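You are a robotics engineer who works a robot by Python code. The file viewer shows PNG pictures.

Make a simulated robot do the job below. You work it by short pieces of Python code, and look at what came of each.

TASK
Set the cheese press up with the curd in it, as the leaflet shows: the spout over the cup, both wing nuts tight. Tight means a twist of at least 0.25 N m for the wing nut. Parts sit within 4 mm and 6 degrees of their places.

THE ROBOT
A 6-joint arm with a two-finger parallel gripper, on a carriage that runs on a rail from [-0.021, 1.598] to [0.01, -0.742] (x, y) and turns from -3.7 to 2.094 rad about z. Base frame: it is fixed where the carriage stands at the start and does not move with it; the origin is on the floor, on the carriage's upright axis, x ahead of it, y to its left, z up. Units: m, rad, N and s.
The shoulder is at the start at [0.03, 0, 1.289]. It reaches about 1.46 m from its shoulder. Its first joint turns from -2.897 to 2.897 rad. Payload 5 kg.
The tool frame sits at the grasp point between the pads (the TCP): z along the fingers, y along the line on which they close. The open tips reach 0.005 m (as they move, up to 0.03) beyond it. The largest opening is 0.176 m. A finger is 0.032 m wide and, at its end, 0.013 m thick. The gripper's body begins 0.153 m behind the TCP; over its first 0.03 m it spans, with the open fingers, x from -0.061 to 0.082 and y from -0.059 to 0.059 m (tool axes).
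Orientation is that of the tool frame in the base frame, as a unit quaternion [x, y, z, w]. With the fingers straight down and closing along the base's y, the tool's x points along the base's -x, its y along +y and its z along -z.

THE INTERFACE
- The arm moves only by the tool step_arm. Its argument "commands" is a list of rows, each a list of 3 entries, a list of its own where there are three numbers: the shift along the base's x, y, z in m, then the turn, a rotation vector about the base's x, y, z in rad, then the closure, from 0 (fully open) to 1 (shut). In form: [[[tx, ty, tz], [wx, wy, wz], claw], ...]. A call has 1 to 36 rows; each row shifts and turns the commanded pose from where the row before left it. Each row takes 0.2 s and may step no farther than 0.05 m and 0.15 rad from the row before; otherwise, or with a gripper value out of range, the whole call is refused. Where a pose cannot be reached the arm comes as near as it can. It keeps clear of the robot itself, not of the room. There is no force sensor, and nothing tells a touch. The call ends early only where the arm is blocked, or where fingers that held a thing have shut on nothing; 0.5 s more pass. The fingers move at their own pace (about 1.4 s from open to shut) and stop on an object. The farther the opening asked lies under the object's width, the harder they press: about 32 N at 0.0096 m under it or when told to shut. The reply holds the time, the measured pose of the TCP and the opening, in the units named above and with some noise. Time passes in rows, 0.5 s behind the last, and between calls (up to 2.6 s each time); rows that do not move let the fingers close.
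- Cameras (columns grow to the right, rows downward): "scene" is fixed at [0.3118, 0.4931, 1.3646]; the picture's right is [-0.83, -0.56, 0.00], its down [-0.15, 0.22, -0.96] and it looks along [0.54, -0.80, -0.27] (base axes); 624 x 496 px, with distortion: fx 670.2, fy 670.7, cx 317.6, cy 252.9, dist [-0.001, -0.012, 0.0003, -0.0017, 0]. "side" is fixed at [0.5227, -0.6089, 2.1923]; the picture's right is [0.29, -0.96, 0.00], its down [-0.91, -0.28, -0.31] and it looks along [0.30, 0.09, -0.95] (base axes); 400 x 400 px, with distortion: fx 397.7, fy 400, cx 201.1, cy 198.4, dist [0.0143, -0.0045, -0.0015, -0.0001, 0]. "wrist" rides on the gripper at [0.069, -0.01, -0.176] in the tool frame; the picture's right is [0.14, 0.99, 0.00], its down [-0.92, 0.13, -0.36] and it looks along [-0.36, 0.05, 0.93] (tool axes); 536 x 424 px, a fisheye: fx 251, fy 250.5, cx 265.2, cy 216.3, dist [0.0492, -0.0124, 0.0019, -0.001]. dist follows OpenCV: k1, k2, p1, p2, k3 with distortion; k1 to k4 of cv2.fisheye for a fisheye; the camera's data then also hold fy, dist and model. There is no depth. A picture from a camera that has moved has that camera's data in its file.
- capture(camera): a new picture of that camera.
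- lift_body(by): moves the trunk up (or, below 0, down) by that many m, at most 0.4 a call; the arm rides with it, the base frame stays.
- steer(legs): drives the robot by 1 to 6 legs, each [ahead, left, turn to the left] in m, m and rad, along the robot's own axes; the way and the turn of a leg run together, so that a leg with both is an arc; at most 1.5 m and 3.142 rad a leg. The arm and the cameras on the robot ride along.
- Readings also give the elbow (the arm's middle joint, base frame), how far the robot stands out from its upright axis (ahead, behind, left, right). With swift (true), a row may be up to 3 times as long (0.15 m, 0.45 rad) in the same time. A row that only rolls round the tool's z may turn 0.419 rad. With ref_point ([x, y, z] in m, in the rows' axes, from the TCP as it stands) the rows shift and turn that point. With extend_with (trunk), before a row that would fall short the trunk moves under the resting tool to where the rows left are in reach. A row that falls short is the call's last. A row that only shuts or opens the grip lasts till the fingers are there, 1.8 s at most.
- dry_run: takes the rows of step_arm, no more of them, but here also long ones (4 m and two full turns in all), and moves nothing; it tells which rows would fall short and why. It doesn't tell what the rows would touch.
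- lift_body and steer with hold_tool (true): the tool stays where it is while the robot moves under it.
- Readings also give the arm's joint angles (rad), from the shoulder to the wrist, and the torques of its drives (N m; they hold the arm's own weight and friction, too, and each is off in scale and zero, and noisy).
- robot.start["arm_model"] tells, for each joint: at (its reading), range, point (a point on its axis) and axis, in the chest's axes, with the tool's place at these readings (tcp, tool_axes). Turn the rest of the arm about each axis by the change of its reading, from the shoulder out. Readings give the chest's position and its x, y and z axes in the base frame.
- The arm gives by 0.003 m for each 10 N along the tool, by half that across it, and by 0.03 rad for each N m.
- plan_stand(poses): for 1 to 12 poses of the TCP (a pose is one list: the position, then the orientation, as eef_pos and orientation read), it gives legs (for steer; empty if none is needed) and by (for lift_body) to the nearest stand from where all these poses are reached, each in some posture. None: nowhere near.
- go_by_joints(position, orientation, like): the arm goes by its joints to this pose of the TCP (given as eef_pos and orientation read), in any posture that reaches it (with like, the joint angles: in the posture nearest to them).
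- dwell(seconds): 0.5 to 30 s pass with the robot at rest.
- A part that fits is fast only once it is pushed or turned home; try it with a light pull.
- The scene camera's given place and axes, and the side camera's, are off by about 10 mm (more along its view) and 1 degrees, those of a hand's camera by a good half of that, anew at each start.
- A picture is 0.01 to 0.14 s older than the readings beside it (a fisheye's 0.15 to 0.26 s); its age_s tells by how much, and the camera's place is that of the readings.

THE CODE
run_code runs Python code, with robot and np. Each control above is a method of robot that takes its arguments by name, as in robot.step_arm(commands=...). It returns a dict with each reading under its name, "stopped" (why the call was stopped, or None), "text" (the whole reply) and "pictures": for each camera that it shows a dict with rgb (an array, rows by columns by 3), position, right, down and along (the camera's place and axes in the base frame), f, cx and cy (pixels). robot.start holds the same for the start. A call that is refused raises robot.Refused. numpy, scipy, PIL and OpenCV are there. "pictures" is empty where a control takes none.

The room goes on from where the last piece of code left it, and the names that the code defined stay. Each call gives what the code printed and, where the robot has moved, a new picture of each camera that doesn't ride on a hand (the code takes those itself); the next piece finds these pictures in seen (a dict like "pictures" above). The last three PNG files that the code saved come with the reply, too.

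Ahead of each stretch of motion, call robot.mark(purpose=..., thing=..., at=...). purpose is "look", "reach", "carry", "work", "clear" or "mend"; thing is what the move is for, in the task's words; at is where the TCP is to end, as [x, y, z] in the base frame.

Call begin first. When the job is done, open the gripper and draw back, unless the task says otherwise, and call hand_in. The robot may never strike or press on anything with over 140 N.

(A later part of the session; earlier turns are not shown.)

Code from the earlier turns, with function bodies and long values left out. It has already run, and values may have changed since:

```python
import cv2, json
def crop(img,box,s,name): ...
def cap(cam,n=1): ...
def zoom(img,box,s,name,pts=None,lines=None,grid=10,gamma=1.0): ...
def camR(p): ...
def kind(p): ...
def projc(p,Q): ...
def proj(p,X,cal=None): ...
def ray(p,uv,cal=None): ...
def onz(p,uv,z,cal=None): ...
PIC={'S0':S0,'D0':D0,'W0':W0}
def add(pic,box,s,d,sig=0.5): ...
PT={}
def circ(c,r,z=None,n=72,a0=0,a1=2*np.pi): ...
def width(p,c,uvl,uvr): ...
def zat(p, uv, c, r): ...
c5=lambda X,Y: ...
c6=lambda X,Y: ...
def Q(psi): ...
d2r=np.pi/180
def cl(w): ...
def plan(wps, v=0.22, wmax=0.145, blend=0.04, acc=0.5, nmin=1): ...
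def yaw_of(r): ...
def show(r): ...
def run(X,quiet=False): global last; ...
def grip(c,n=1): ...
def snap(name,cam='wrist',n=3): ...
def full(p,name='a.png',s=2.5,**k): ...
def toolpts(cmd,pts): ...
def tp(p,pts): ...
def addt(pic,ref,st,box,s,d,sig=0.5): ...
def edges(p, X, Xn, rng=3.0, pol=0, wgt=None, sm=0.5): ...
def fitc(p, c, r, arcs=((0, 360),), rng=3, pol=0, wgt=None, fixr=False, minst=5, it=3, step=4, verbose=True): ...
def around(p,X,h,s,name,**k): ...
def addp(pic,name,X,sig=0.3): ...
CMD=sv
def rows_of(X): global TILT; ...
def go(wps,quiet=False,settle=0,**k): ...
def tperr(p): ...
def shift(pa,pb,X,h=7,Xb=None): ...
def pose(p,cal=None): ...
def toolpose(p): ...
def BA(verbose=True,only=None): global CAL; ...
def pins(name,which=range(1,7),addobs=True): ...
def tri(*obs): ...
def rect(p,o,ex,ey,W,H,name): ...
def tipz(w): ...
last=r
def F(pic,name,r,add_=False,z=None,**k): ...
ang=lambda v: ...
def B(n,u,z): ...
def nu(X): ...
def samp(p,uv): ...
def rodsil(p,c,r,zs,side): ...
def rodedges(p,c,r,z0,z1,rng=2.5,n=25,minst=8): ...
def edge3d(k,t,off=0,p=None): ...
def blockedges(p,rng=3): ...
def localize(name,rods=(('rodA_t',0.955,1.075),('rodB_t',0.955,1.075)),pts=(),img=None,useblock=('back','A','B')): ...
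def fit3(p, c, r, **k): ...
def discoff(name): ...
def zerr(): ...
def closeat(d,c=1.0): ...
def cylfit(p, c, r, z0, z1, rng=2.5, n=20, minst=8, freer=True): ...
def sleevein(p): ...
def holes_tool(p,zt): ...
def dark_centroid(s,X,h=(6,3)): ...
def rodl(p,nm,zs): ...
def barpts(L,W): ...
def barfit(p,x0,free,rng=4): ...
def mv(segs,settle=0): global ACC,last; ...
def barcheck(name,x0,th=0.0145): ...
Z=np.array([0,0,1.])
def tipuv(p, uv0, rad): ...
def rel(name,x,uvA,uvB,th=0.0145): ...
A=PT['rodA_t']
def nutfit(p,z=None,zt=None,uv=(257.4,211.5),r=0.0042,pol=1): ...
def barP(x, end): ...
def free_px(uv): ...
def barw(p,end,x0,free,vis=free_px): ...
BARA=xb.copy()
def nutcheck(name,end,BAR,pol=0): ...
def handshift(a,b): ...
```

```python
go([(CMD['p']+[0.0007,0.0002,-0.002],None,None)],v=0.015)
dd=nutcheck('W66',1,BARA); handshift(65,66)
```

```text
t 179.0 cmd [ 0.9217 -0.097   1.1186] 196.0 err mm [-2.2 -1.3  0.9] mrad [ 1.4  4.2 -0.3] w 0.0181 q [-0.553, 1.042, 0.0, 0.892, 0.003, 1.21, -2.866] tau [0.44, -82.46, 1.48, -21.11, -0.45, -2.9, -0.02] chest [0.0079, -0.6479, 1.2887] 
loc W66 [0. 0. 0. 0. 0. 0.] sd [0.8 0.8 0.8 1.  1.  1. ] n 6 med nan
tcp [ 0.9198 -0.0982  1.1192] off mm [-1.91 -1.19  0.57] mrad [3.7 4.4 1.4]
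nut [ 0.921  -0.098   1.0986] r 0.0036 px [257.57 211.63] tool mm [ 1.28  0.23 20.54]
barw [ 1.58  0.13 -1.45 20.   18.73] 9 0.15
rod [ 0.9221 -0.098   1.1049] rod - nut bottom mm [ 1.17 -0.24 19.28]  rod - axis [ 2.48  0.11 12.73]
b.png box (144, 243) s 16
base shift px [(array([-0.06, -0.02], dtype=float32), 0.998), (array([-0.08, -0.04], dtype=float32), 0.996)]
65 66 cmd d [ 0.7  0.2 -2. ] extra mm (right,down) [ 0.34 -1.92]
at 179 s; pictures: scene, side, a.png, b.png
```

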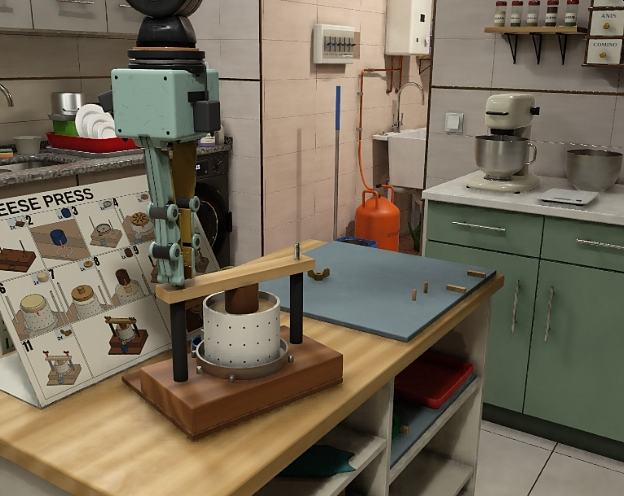

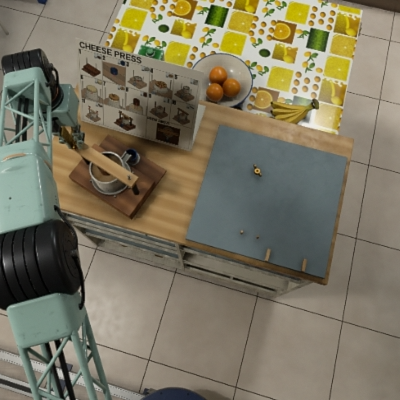

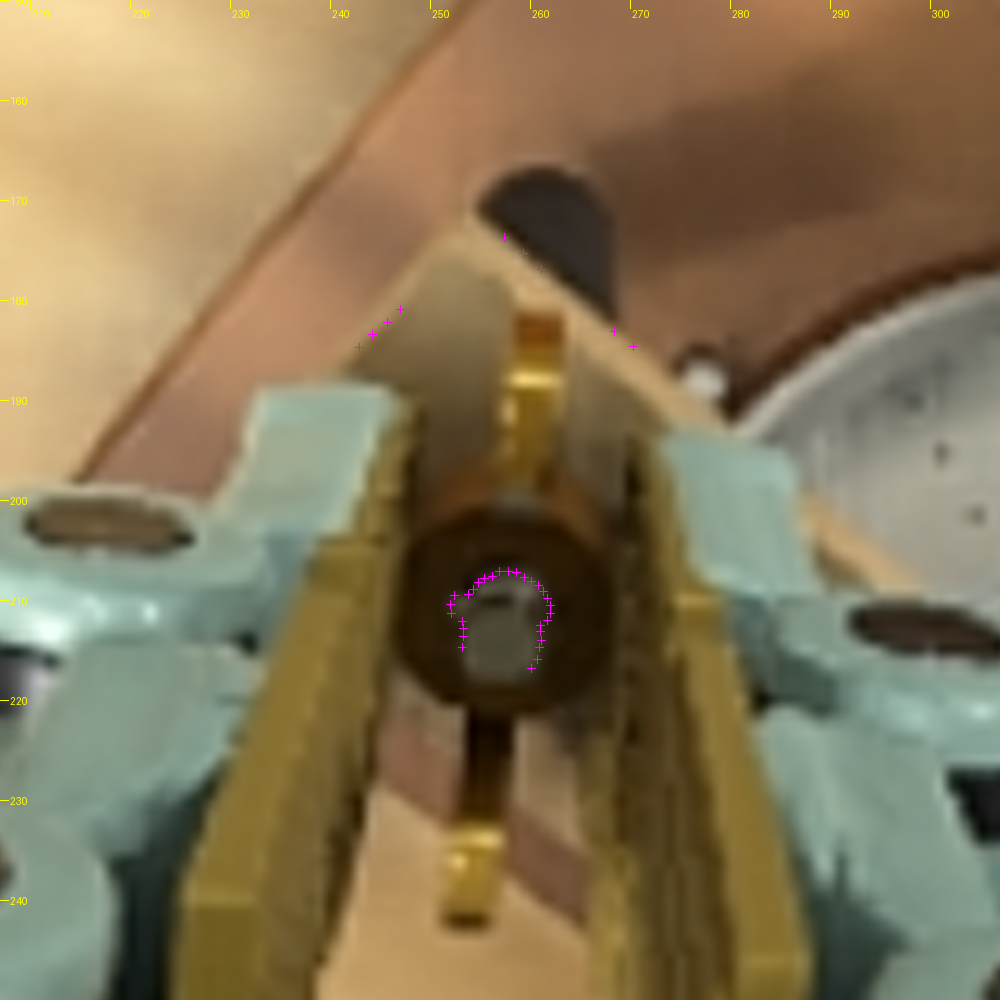

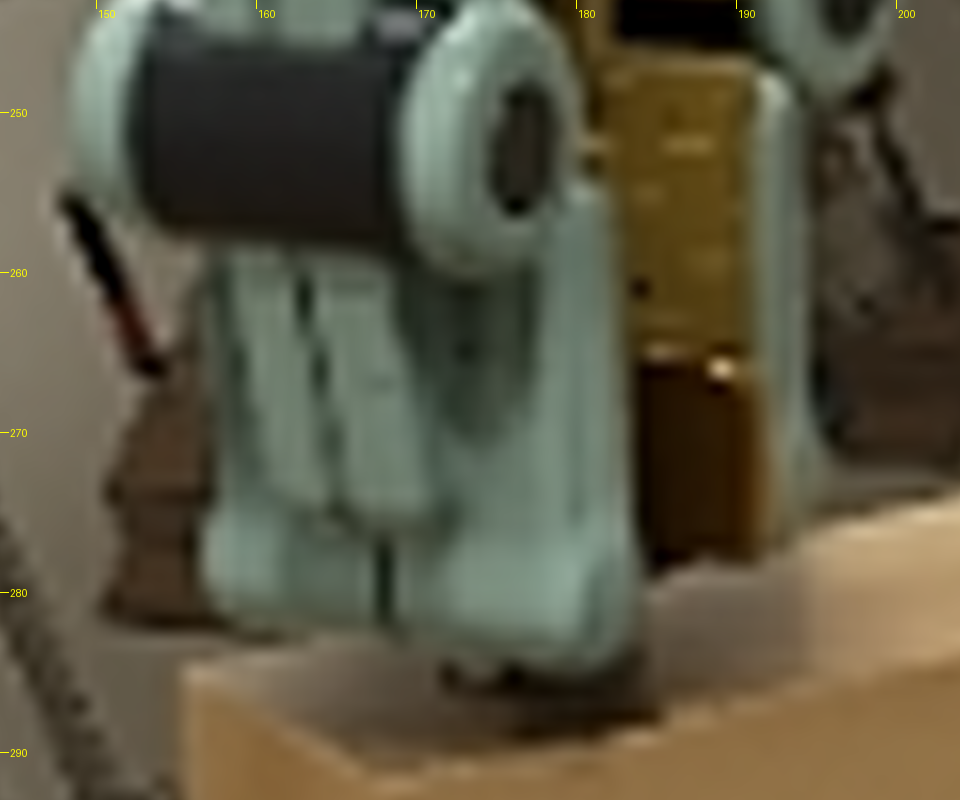

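```python
def force(r,t2,t4):
    tau=np.array(r['joint torques']); q=r['joint angles']; az=-q[0]
    er=np.array([np.cos(az),np.sin(az),0]); et=np.array([-np.sin(az),np.cos(az),0])
    Fr=-tau[5]/0.37; Ft=tau[4]/(0.37*np.sin(q[5])); Ft1=-(tau[0]+1.5)/1.05
    Fz=((tau[1]-t2)+Fr*0.2)/1.0
    F=Fr*er+0.5*(Ft+Ft1)*et
    print('push N: radial %.1f tang %.1f/%.1f down %.1f  xy'%(Fr,Ft,Ft1,Fz),F[:2].round(1),' twist',tau[6],' q7',q[6]); return F
def xdir(psi): return -np.array([np.cos(psi),np.sin(psi),0])
def turn(deg,ecc=0,pitch=0.0015,d0=(0,0,0),wmax=0.145,quiet=False):
    tot=deg*d2r; n=int(np.ceil(abs(tot)/wmax)); p0=CMD['p']; ps0=CMD['psi']
    X=[np.r_[p0,ps0,CMD['c']]]
    for i in range(1,n+1):
        a=tot*i/n; ps=ps0-a
        X.append(np.r_[p0+np.array(d0)*min(1,i/min(2,n))+ecc*(xdir(ps0)-xdir(ps))-Z*pitch*a/(2*np.pi),ps,CMD['c']])
    return run(np.array(X),quiet)
force(last,-83.3,-19.2)
robot.mark(purpose='work',thing='wing nut',at=[round(A[0],4),round(A[1],4),1.1165])
r=turn(180,ecc=0.0014,d0=(-0.0011,-0.0004,0)); force(last,-83.3,-19.2)
def look(n,Rr):
    snap('W%d'%n); snap('S%d'%n,'scene'); p=PIC['W%d'%n]; s=PIC['S%d'%n]; tperr(p)
    zoom(p['rgb'],(217,170,297,250),10,'a.png'); around(s,Rr,(30,25),16,'b.png')
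    print('base shift px',[shift(PIC['S49'],s,np.r_[PT[k][:2],0.95],9) for k in ('rodA_t','rodB_t')])
look(67,A); handshift(66,67)
```

```text
push N: radial 7.8 tang -1.3/-1.8 down 2.4  xy [7.5 2.8]  twist -0.02  q7 -2.866
t 183.8 cmd [ 0.9233 -0.0966  1.1179] 16.0 err mm [-0.2 -0.4  0.4] mrad [ 1.7  2.3 -0.3] w 0.0181 q [-0.555, 1.047, 0.0, 0.881, 0.002, 1.211, 0.274] tau [-2.06, -82.89, 1.33, -19.03, 0.51, -0.31, -0.12] chest [0.0077, -0.6471, 1.289] 
push N: radial 0.8 tang 1.5/0.5 down 0.6  xy [0.2 1.3]  twist -0.12  q7 0.274
tcp [ 0.9222 -0.0984  1.1196] off mm [-1.1  -1.76  1.76] mrad [ 0.8 -1.7  2.6]
b.png box (144, 243) s 16
base shift px [(array([-0.09,  0.02], dtype=float32), 0.998), (array([-0.07, -0.06], dtype=float32), 0.997)]
66 67 cmd d [ 1.59  0.37 -0.75] extra mm (right,down) [-1.28 -0.08]
at 184 s; pictures: scene, side, a.png, b.png
```

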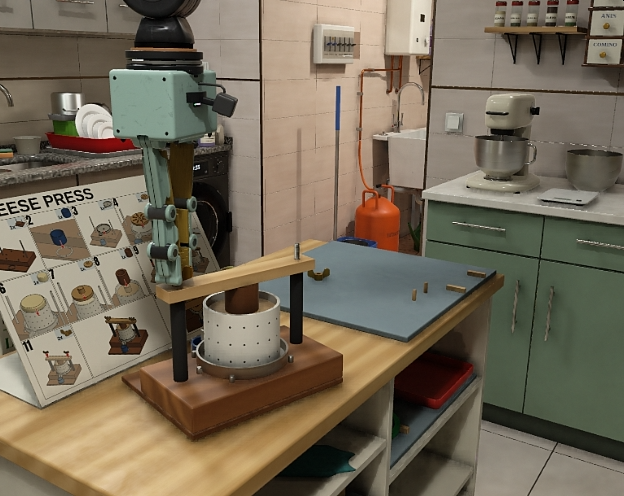

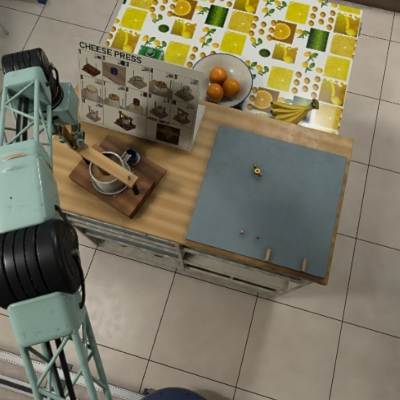

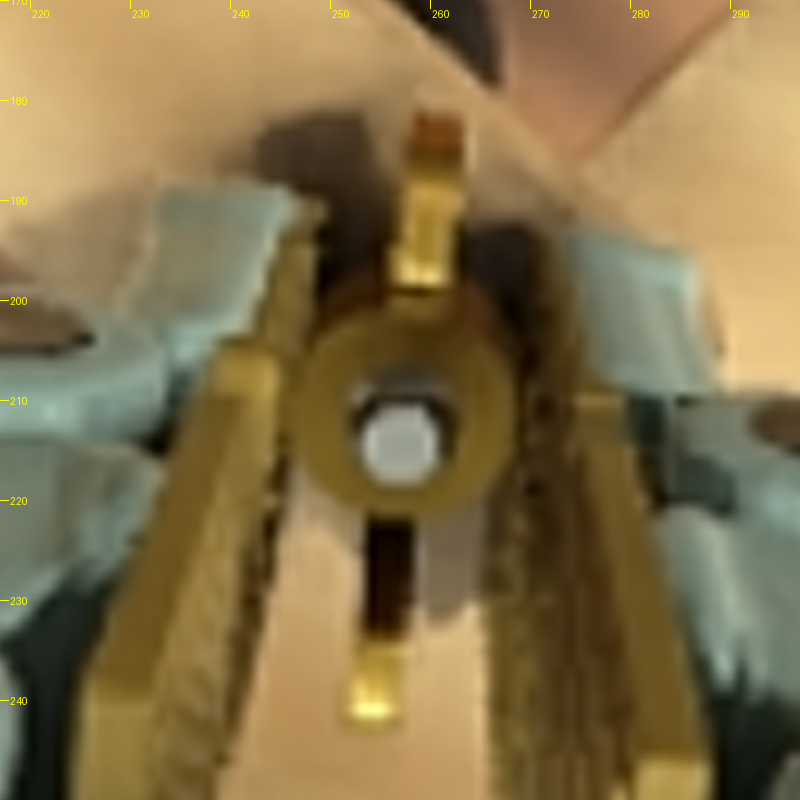

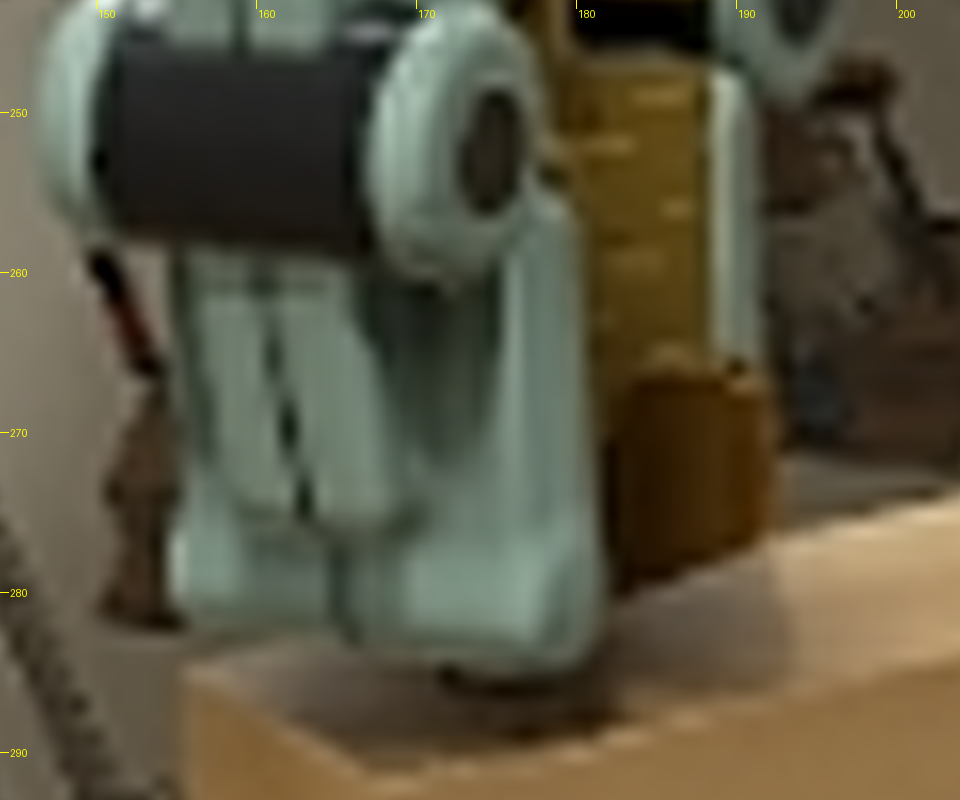

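```python
r=turn(60,ecc=0.0014,pitch=0.0015,d0=(0,-0.0001,0)); force(last,-83.3,-19.2)
look(68,A)
s=PIC['S68']; around(s,np.r_[A[:2],1.09],(18,16),28,'c.png',pts=[proj(s,np.r_[A[:2],z]+0.009*np.array([-0.72,0.69,0])) for z in (1.0825,1.0955)])
```

```text
t 185.7 cmd [ 0.9229 -0.0981  1.1176] -44.0 err mm [ 0.6 -2.2  1. ] mrad [ 0.4 -4.5 -0.9] w 0.0181 q [-0.553, 1.042, 0.0, 0.894, 0.0, 1.203, 1.323] tau [-4.69, -80.54, 1.15, -18.21, 1.06, 0.05, -0.06] chest [0.0076, -0.6473, 1.289] 
push N: radial -0.1 tang 3.1/3.0 down 2.7  xy [-1.7  2.5]  twist -0.06  q7 1.323
tcp [ 0.9223 -0.0979  1.1193] off mm [-0.67  0.13  1.68] mrad [ 1.9 -4.8  1. ]
b.png box (144, 243) s 16
base shift px [(array([-0.08,  0.02], dtype=float32), 0.998), (array([-0.09, -0.06], dtype=float32), 0.997)]
c.png box (157, 263) s 28
at 186 s; pictures: scene, side, a.png, b.png, c.png
```

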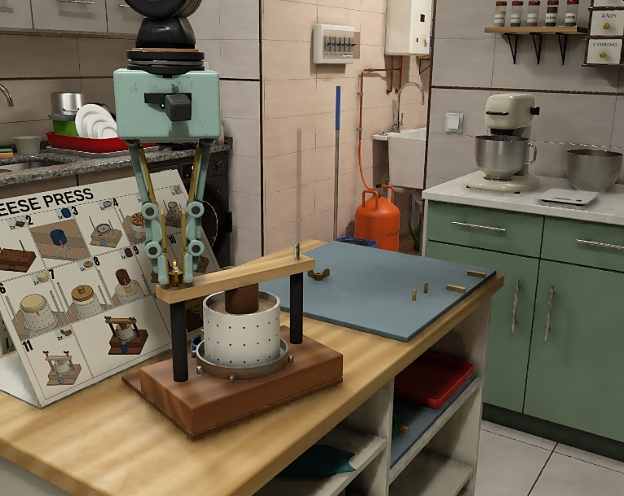

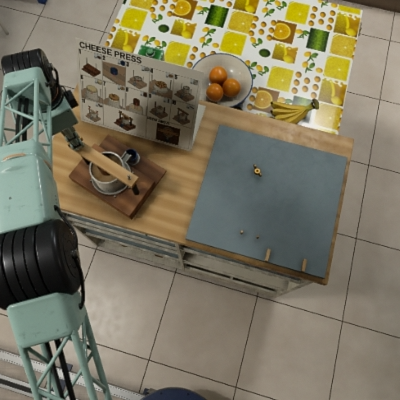

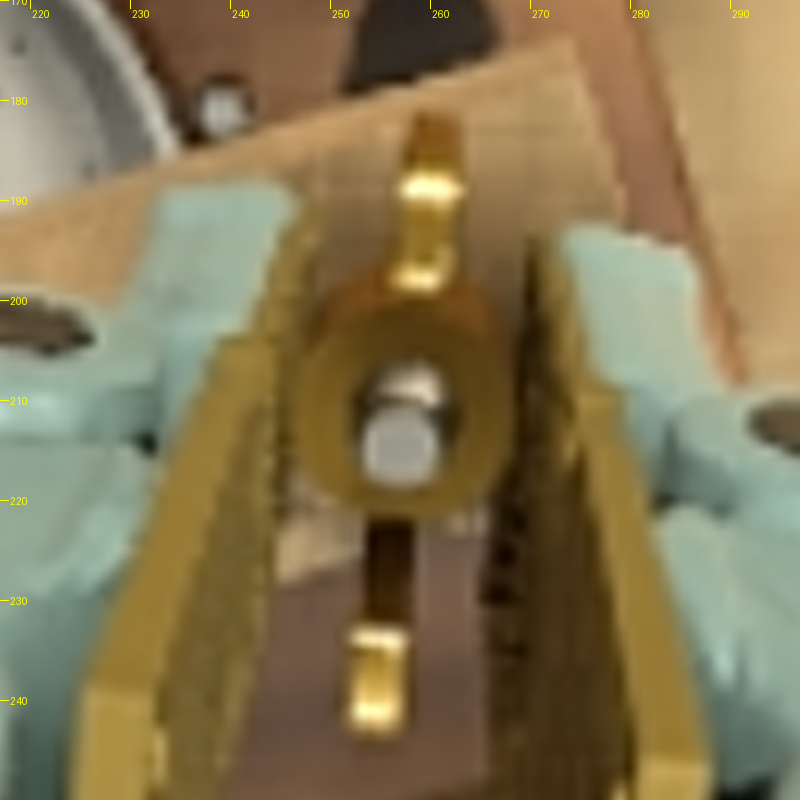

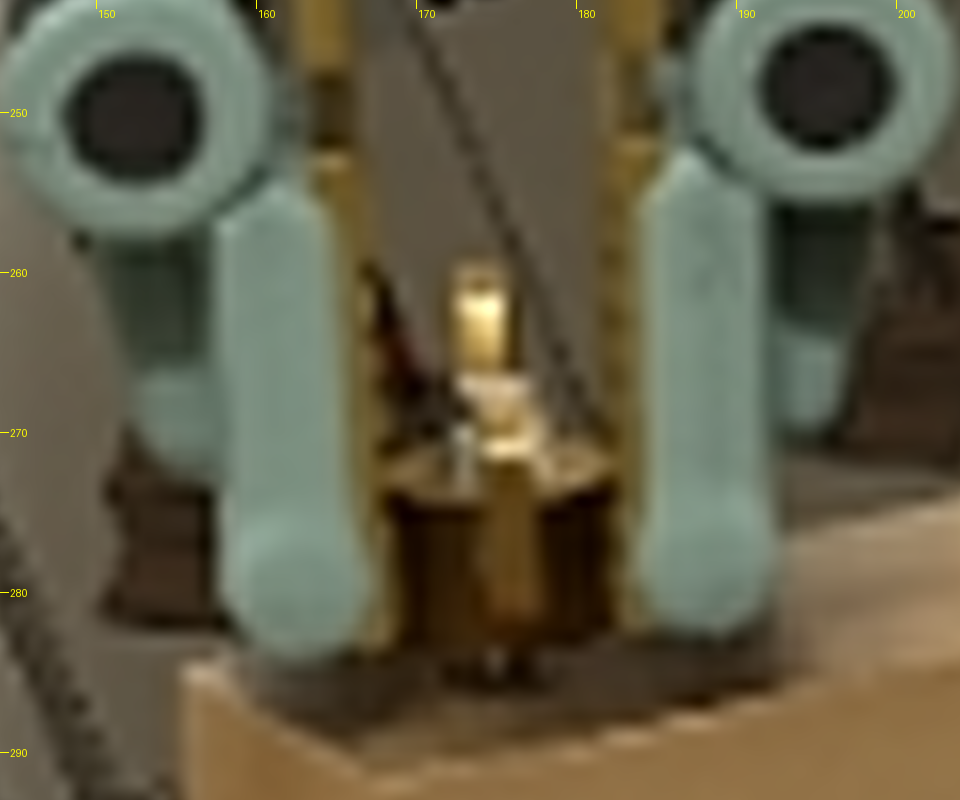

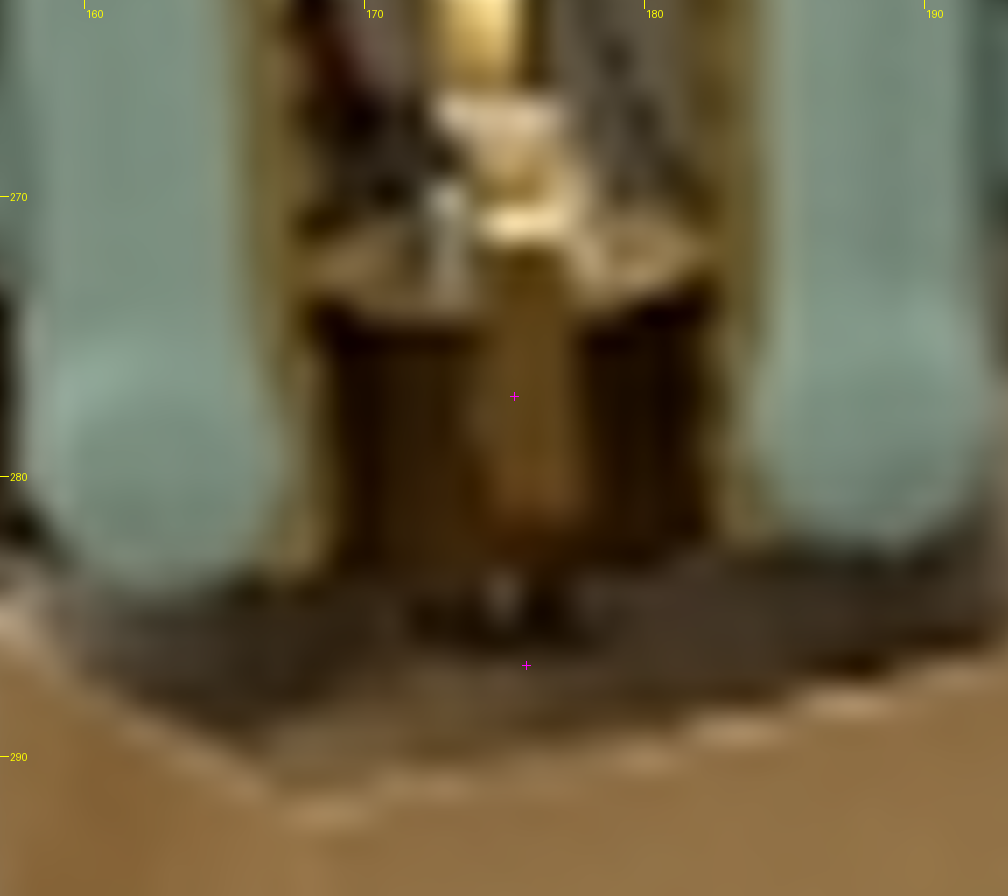

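```python
r=turn(90,ecc=0.0014,pitch=0.0015,d0=(0.0002,-0.0003,0)); force(last,-83.3,-19.2)
look(69,A)
def tipfit(name,uv=(257.1,214.3)):
    p=PIC[name]; o,Rt=toolpose(p); c=onz(p,uv,o[2]-0.015)
    c,r,e=fitc(p,c,0.003,pol=-1,step=10,verbose=False,rng=1.8,minst=3,wgt=np.array([0,0,1.]))
    h=onz(p,(257.4,211.4),o[2]-0.0205); h,rh,e=fitc(p,h,0.009,pol=0,step=6,verbose=False,rng=1.5,minst=3)
    print(name,'tip px',proj(p,c).round(2),r.round(4),'hub',proj(p,h).round(2),rh.round(4))
for n in (65,66,67,68,69): tipfit('W%d'%n)
tipfit('W64',(257.1,212.6))
```

```text
t 188.2 cmd [ 0.9212 -0.0984  1.1172] -134.0 err mm [-0.9 -1.5  0.7] mrad [-2.9 -3.4  5.4] w 0.0181 q [-0.555, 1.038, 0.0, 0.902, -0.002, 1.197, 2.892] tau [-0.39, -82.78, 1.42, -19.07, -0.46, 0.26, -0.14] chest [0.0075, -0.647, 1.289] 
push N: radial -0.7 tang -1.3/-1.1 down 0.4  xy [ 0.  -1.4]  twist -0.14  q7 2.892
tcp [ 0.9204 -0.0994  1.1198] off mm [-0.79 -1.03  2.53] mrad [-1.9 -3.5  5.4]
b.png box (144, 243) s 16
base shift px [(array([-0.07,  0.01], dtype=float32), 0.998), (array([-0.07, -0.05], dtype=float32), 0.997)]
W65 tip px [256.7 212.5] 0.0025 hub [257.23 211.44] 0.0089
W66 tip px [256.7  212.55] 0.0026 hub [257.22 211.51] 0.009
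W67 tip px [258.81 213.11] 0.0032 hub [257.16 211.43] 0.0091
W68 tip px [257.27 212.17] 0.0023 hub [257.3  211.55] 0.0091
W69 tip px [257.05 213.43] 0.0028 hub [257.07 211.54] 0.0091
W64 tip px [256.82 209.52] 0.0007 hub [257.24 211.38] 0.009
at 188 s; pictures: scene, side, a.png, b.png
```

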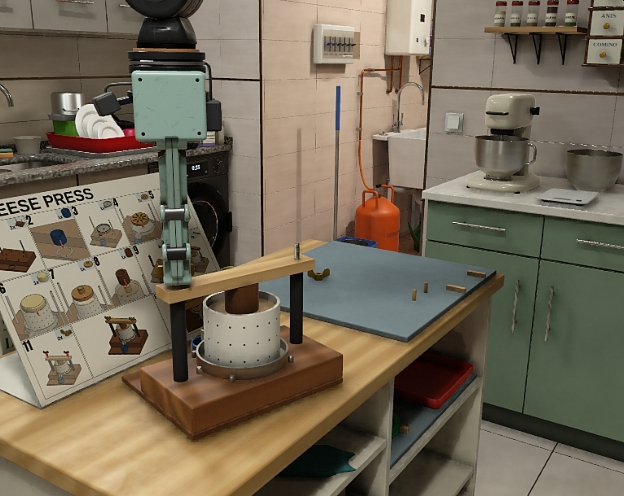

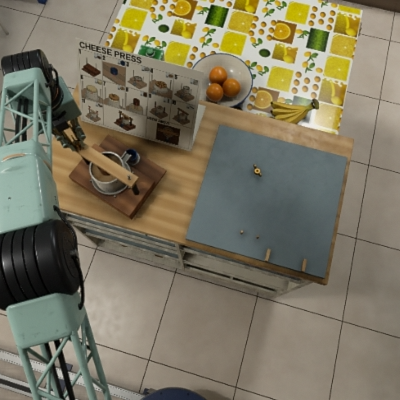

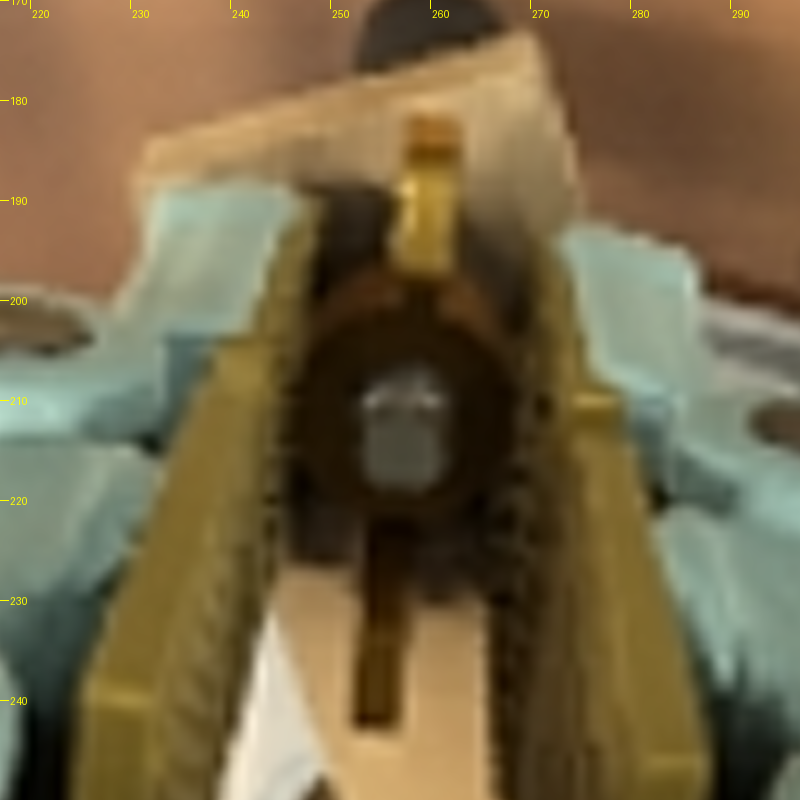

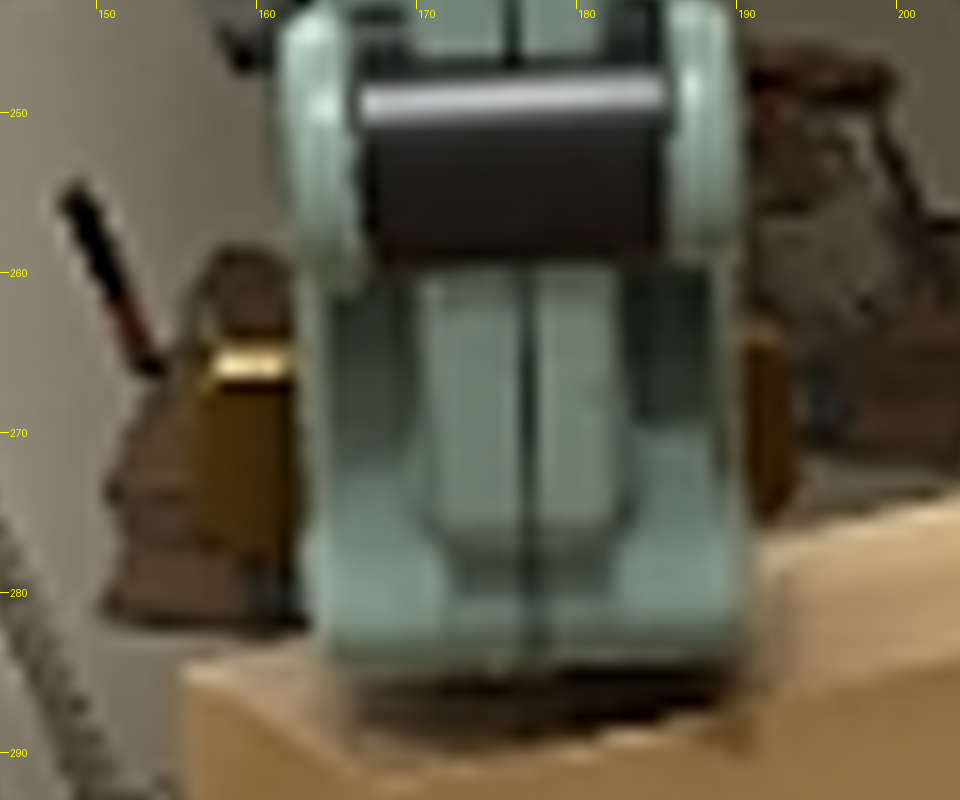

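```python
def prof(tot,wm):
    # eased pure-roll steps; the first and last are small enough to carry a shift
    s=np.sign(tot); t=abs(tot)
    if t<=0.43: n=int(np.ceil(t/0.145)); return [s*t/n]*n
    n=int(np.ceil((t-0.28)/wm)); return [s*0.14]+[s*(t-0.28)/n]*n+[s*0.14]
def regrip_rows(X,back,pos):
    x=X[-1].copy(); x[4]=cl(0.057); X.append(x)
    st=prof(back*d2r,0.41)
    for i,a in enumerate(st):
        x=X[-1].copy(); x[3]+=a
        if i==0: x[:3]=pos
        X.append(x)
    x=X[-1].copy(); x[4]=1.0; X.append(x); return X
def turn_rows(X,deg,pitch,wm=0.32):
    st=prof(-deg*d2r,wm); dz=-pitch*deg/360
    for i,a in enumerate(st):
        x=X[-1].copy(); x[3]+=a
        if i==0: x[2]+=dz/2
        if i==len(st)-1: x[2]+=dz/2
        X.append(x)
    return X
def X0(): return [np.r_[CMD['p'],CMD['psi'],CMD['c']]]
def wingshift(a,b,uvs,h=(3,8)):
    out=[]
    for uv in uvs:
        f=lambda n:(PIC['S%d'%n]['rgb'].astype(np.float32)@np.array([1,0,-1],np.float32))
        T=f(a)[uv[1]-h[1]:uv[1]+h[1]+1,uv[0]-h[0]:uv[0]+h[0]+1].copy(); M=np.array([[1,0,uv[0]-h[0]],[0,1,uv[1]-h[1]]],np.float32); M0=M.copy()
        try: cc,M=cv2.findTransformECC(T,f(b),M,cv2.MOTION_TRANSLATION,(3,100,1e-5),None,1); out.append(((M-M0)[:,2].round(2).tolist(),round(cc,3)))
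        except Exception: out.append(None)
    print('wing shift px',a,b,out)
AXA=np.array([0.9221,-0.0973])
X=regrip_rows(X0(),180,np.r_[AXA,1.1186]); X=turn_rows(X,180,0.0014)
run(np.array(X)); force(last,-83.3,-19.2)
look(70,A); wingshift(69,70,[(157,271),(193,269)])
```

```text
t 194.9 cmd [ 0.9221 -0.0973  1.1179] -134.0 err mm [-1.1 -0.3  0.9] mrad [ 0.8 -1.8  0.1] w 0.0181 q [-0.555, 1.044, 0.0, 0.89, 0.0, 1.206, 2.896] tau [1.49, -85.73, 1.61, -16.83, -0.89, 0.78, -0.23] chest [0.0078, -0.6468, 1.2889] 
push N: radial -2.1 tang -2.6/-2.8 down -2.9  xy [-0.4 -3.4]  twist -0.23  q7 2.896
tcp [ 0.9217 -0.0981  1.1205] off mm [-0.4  -0.78  2.63] mrad [ 0.9 -0.6 -1.2]
b.png box (144, 243) s 16
base shift px [(array([-0.07,  0.02], dtype=float32), 0.998), (array([-0.08, -0.06], dtype=float32), 0.997)]
wing shift px 69 70 [([-0.6000000238418579, 0.5899999737739563], 0.933), ([-0.8500000238418579, 0.46000000834465027], 0.908)]
at 195 s; pictures: scene, side, a.png, b.png
```

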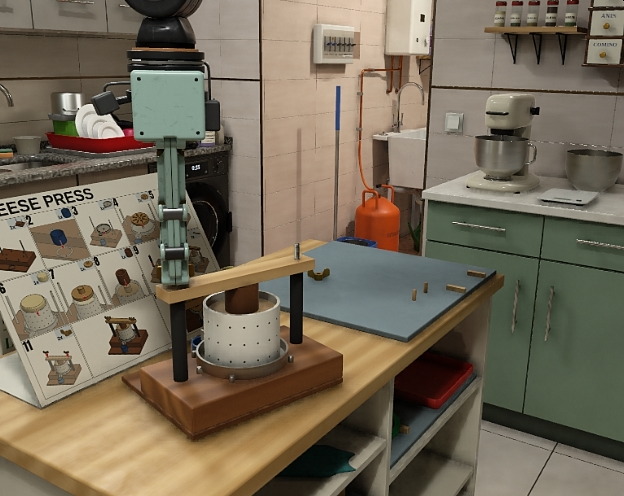

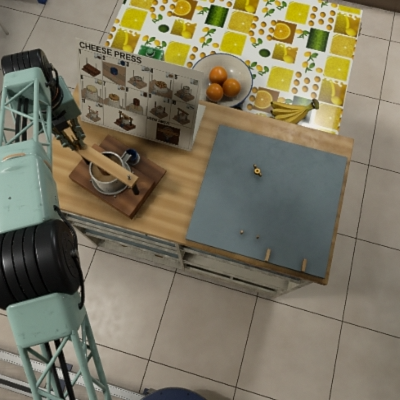

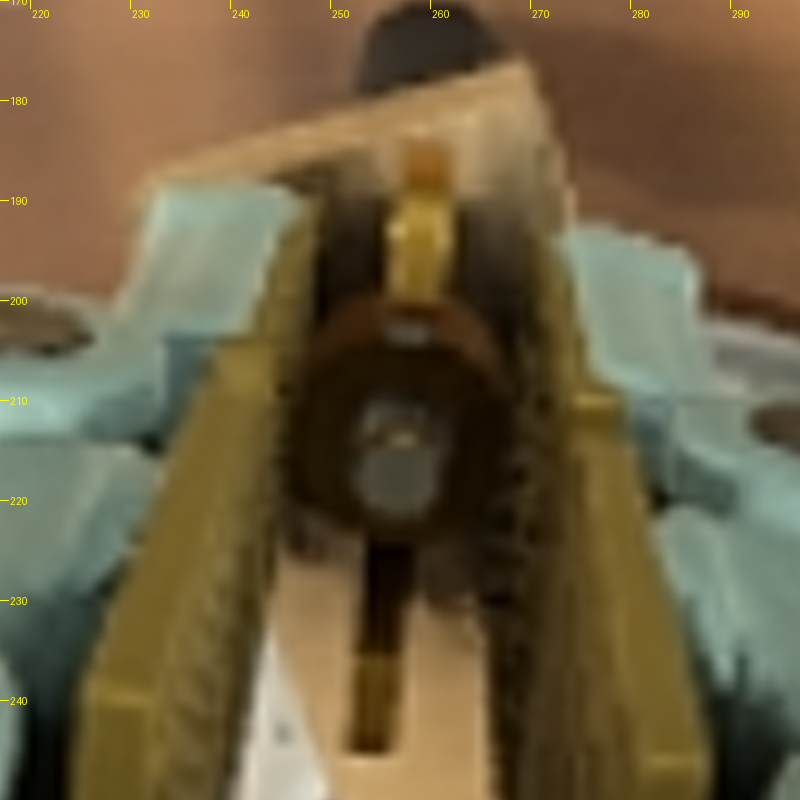

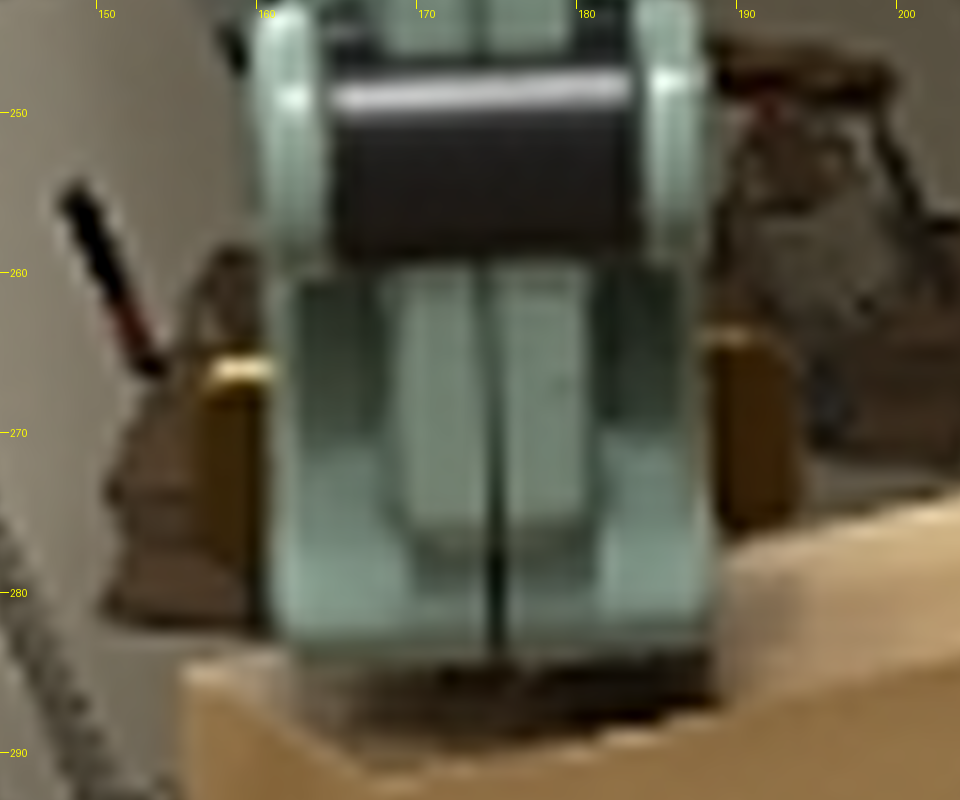

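```python
def wingangle(name):
    # direction of the nut's wings in the hand, from the wrist picture (template correlation of the near wing)
    p=PIC[name]; im=p['rgb'].astype(np.float32); sat=(im[...,0]-im[...,2])/(im[...,0]+im[...,2]+20)
    row=sat[185:190,248:272].mean(0); w=np.clip(row-np.median(row),0,None)**2
    return 248+(w*np.arange(len(w))).sum()/w.sum()
print([round(wingangle('W%d'%n),1) for n in (66,67,68,69,70)])
AXA=np.array([0.9221,-0.0971]); k=1; n=70
for k in range(1,5):
    X=regrip_rows(X0(),180,np.r_[AXA,1.1185-0.000625*k]); X=turn_rows(X,180,0.0017)
    run(np.array(X)); force(last,-83.3,-19.2); n+=1
    look(n,A); wingshift(70,n,[(157,271),(193,269)]); wa=wingangle('W%d'%n); print('wing col',wa)
    if last['joint torques'][6]>0.15 or abs(wa-259.7)>2.5: print('halt'); break
print(k,n)
```

```text
[np.float64(260.3), np.float64(260.2), np.float64(260.4), np.float64(260.0), np.float64(259.4)]
t 201.9 cmd [ 0.9221 -0.0971  1.117 ] -134.0 err mm [-1.5 -0.9  1.8] mrad [ 1.6 -3.7  0.9] w 0.0181 q [-0.555, 1.042, 0.0, 0.897, 0.002, 1.199, 2.892] tau [-1.19, -77.68, 1.68, -17.9, 0.07, 0.64, -0.03] chest [0.0073, -0.6471, 1.289] 
push N: radial -1.7 tang 0.2/-0.3 down 5.3  xy [-1.4 -1. ]  twist -0.03  q7 2.892
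tcp [ 0.922  -0.0978  1.1185] off mm [-0.12 -0.66  1.45] mrad [ 4.  -5.   2.3]
b.png box (144, 243) s 16
base shift px [(array([-0.07,  0.01], dtype=float32), 0.998), (array([-0.07, -0.05], dtype=float32), 0.997)]
wing shift px 70 71 [([0.09000000357627869, 0.38999998569488525], 0.961), ([0.019999999552965164, -0.18000000715255737], 0.989)]
wing col 259.5009061857731
t 208.9 cmd [ 0.9221 -0.0971  1.1164] -134.0 err mm [ 0.1 -1.4  1.5] mrad [ 2.9  3.4 -1.7] w 0.0181 q [-0.553, 1.045, 0.0, 0.887, 0.003, 1.21, 2.896] tau [-1.24, -82.42, 1.96, -18.53, 0.1, 0.13, -0.13] chest [0.0076, -0.647, 1.289] 
push N: radial -0.4 tang 0.3/-0.2 down 0.8  xy [-0.3 -0.2]  twist -0.13  q7 2.896
tcp [ 0.9218 -0.0977  1.1186] off mm [-0.26 -0.64  2.19] mrad [ 1.   3.6 -1.5]
b.png box (144, 243) s 16
base shift px [(array([-0.07,  0.02], dtype=float32), 0.999), (array([-0.08, -0.06], dtype=float32), 0.997)]
wing shift px 70 72 [([0.28999999165534973, 1.2300000190734863], 0.953), ([0.03999999910593033, -0.33000001311302185], 0.967)]
wing col 259.6387322603905
t 215.8 cmd [ 0.9221 -0.0971  1.1158] -134.0 err mm [-1.4 -0.6  2.2] mrad [ 0.5 -6.3 -8. ] w 0.0181 q [-0.555, 1.042, 0.0, 0.897, 0.0, 1.199, 2.902] tau [-2.23, -81.07, 1.81, -17.7, 0.11, 1.32, -0.02] chest [0.0077, -0.6469, 1.289] 
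push N: radial -3.6 tang 0.3/0.7 down 1.5  xy [-3.3 -1.4]  twist -0.02  q7 2.902
tcp [ 0.922  -0.0968  1.1166] off mm [-0.1   0.31  0.85] mrad [ 2.3 -3.5 -6.9]
b.png box (144, 243) s 16
base shift px [(array([-0.06, -0.  ], dtype=float32), 0.998), (array([-0.07, -0.06], dtype=float32), 0.997)]
wing shift px 70 73 [([0.10999999940395355, 1.5700000524520874], 0.919), ([0.009999999776482582, 0.6100000143051147], 0.978)]
wing col 259.72648674738804
t 222.8 cmd [ 0.9221 -0.0971  1.1152] -134.0 err mm [-1.6  0.8  1.8] mrad [-3.7 -1.6  2.7] w 0.0181 q [-0.555, 1.045, 0.0, 0.89, -0.002, 1.206, 2.896] tau [-0.05, -82.84, 1.7, -19.21, -0.32, -0.04, -0.09] chest [0.0075, -0.647, 1.289] 
push N: radial 0.1 tang -0.9/-1.4 down 0.5  xy [ 0.7 -0.9]  twist -0.09  q7 2.896
tcp [ 0.9221 -0.0965  1.1172] off mm [0.   0.61 2.09] mrad [-3.2 -1.   1.3]
b.png box (144, 243) s 16
base shift px [(array([-0.07,  0.02], dtype=float32), 0.998), (array([-0.1 , -0.04], dtype=float32), 0.997)]
wing shift px 70 74 [([0.18000000715255737, 1.9199999570846558], 0.95), ([-0.029999999329447746, 0.3799999952316284], 0.944)]
wing col 259.70837696373644
4 74
at 223 s; pictures: scene, side, a.png, b.png
```

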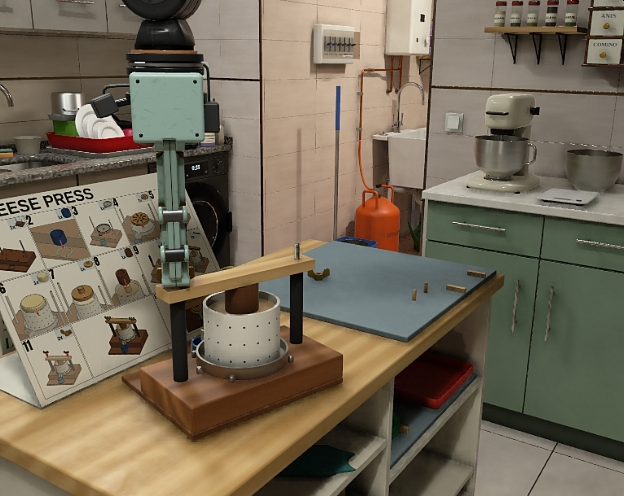

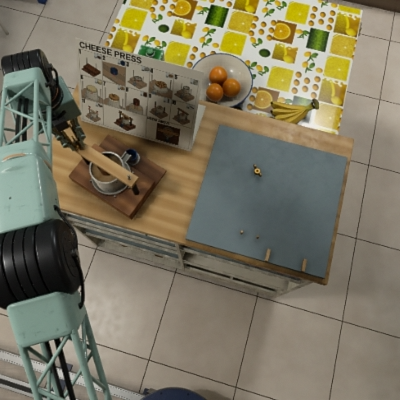

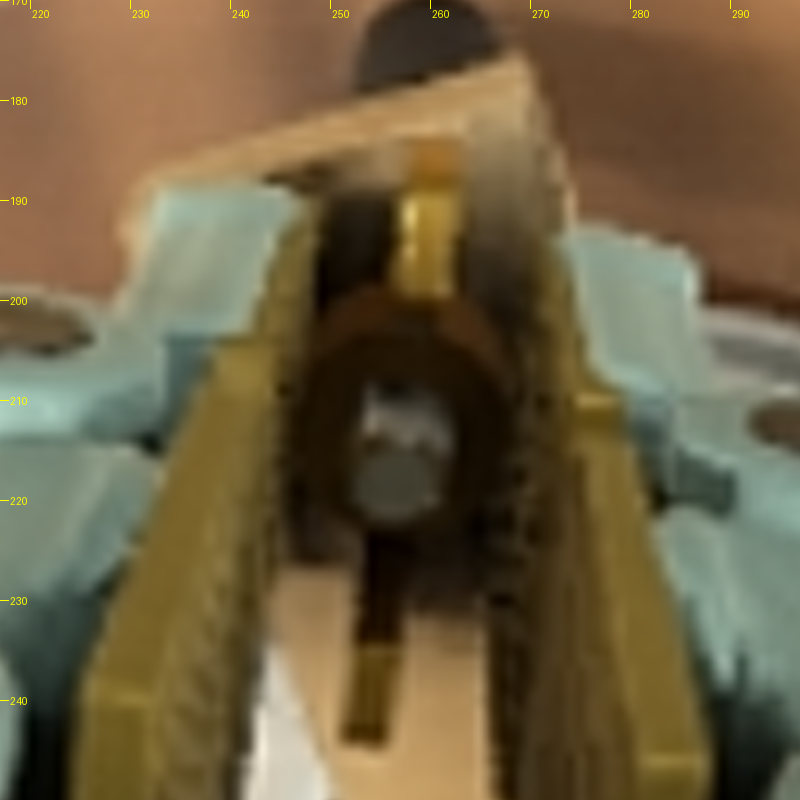

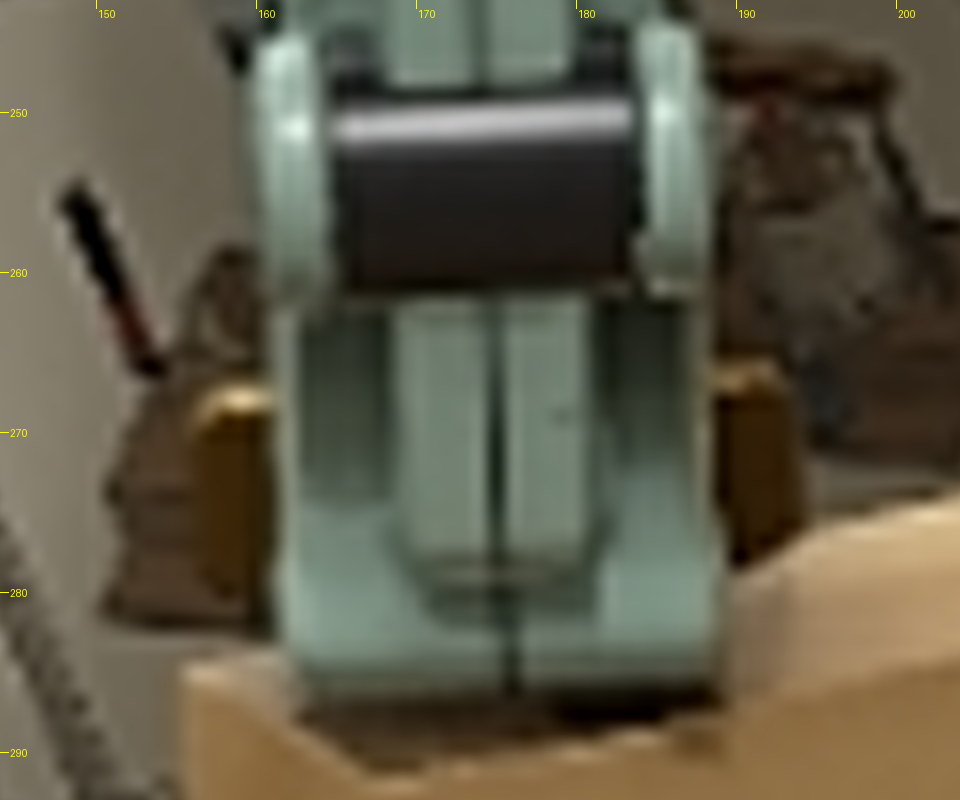

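```python
X=np.array(regrip_rows(X0(),180,np.r_[AXA,1.1185-0.000625*5])); print(np.degrees(X[:,3]).round(0))
i=int(np.argmin(abs(np.degrees(X[:,3])+44))); run(X[:i+1]); REST=X[i:]
look(75,A)
s=PIC['S75']; around(s,np.r_[A[:2],1.09],(22,16),24,'c.png',pts=[proj(s,np.r_[A[:2],z]+0.009*np.array([-0.72,0.69,0])) for z in (1.0825,1.0955)])
print([proj(s,np.r_[A[:2],1.0825]+rr*np.array([-0.72,0.69,0])).round(2) for rr in (0,0.0048,0.009)])
for nm in ('S57','S68','S75'): print(nm,PIC[nm]['rgb'][280:292,173:179].astype(float).mean((1,2)).round(0))
```

```text
[-134. -134. -126. -103.  -79.  -56.  -32.   -9.   15.   38.   46.   46.]
t 224.9 cmd [ 0.9221 -0.0971  1.1154] -55.7 err mm [-1.3 -0.6  1.9] mrad [ 2.6 -3.6  0.3] w 0.0568 q [-0.555, 1.042, 0.0, 0.895, 0.0, 1.199, 1.527] tau [-1.47, -82.1, 1.58, -18.57, 0.08, -0.02, -0.13] chest [0.0075, -0.6471, 1.289] 
tcp [ 0.9213 -0.0981  1.1169] off mm [-0.82 -1.02  1.5 ] mrad [ 1.1 -2.7  1.4]
b.png box (144, 243) s 16
base shift px [(array([-0.07,  0.01], dtype=float32), 0.999), (array([-0.07, -0.04], dtype=float32), 0.996)]
c.png box (153, 263) s 24
[array([175.69, 284.54]), array([175.76, 285.73]), array([175.82, 286.78])]
S57 [135. 149. 136. 138. 124.  96.  89. 147. 154. 159. 153. 112.]
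S68 [ 48.  43.  31.  29.  38.  25.  25.  59.  64.  65.  89. 111.]
S75 [ 53.  52.  50.  48.  45.  42.  39.  85.  90.  89. 100. 108.]
at 225 s; pictures: scene, side, a.png, b.png, c.png
```

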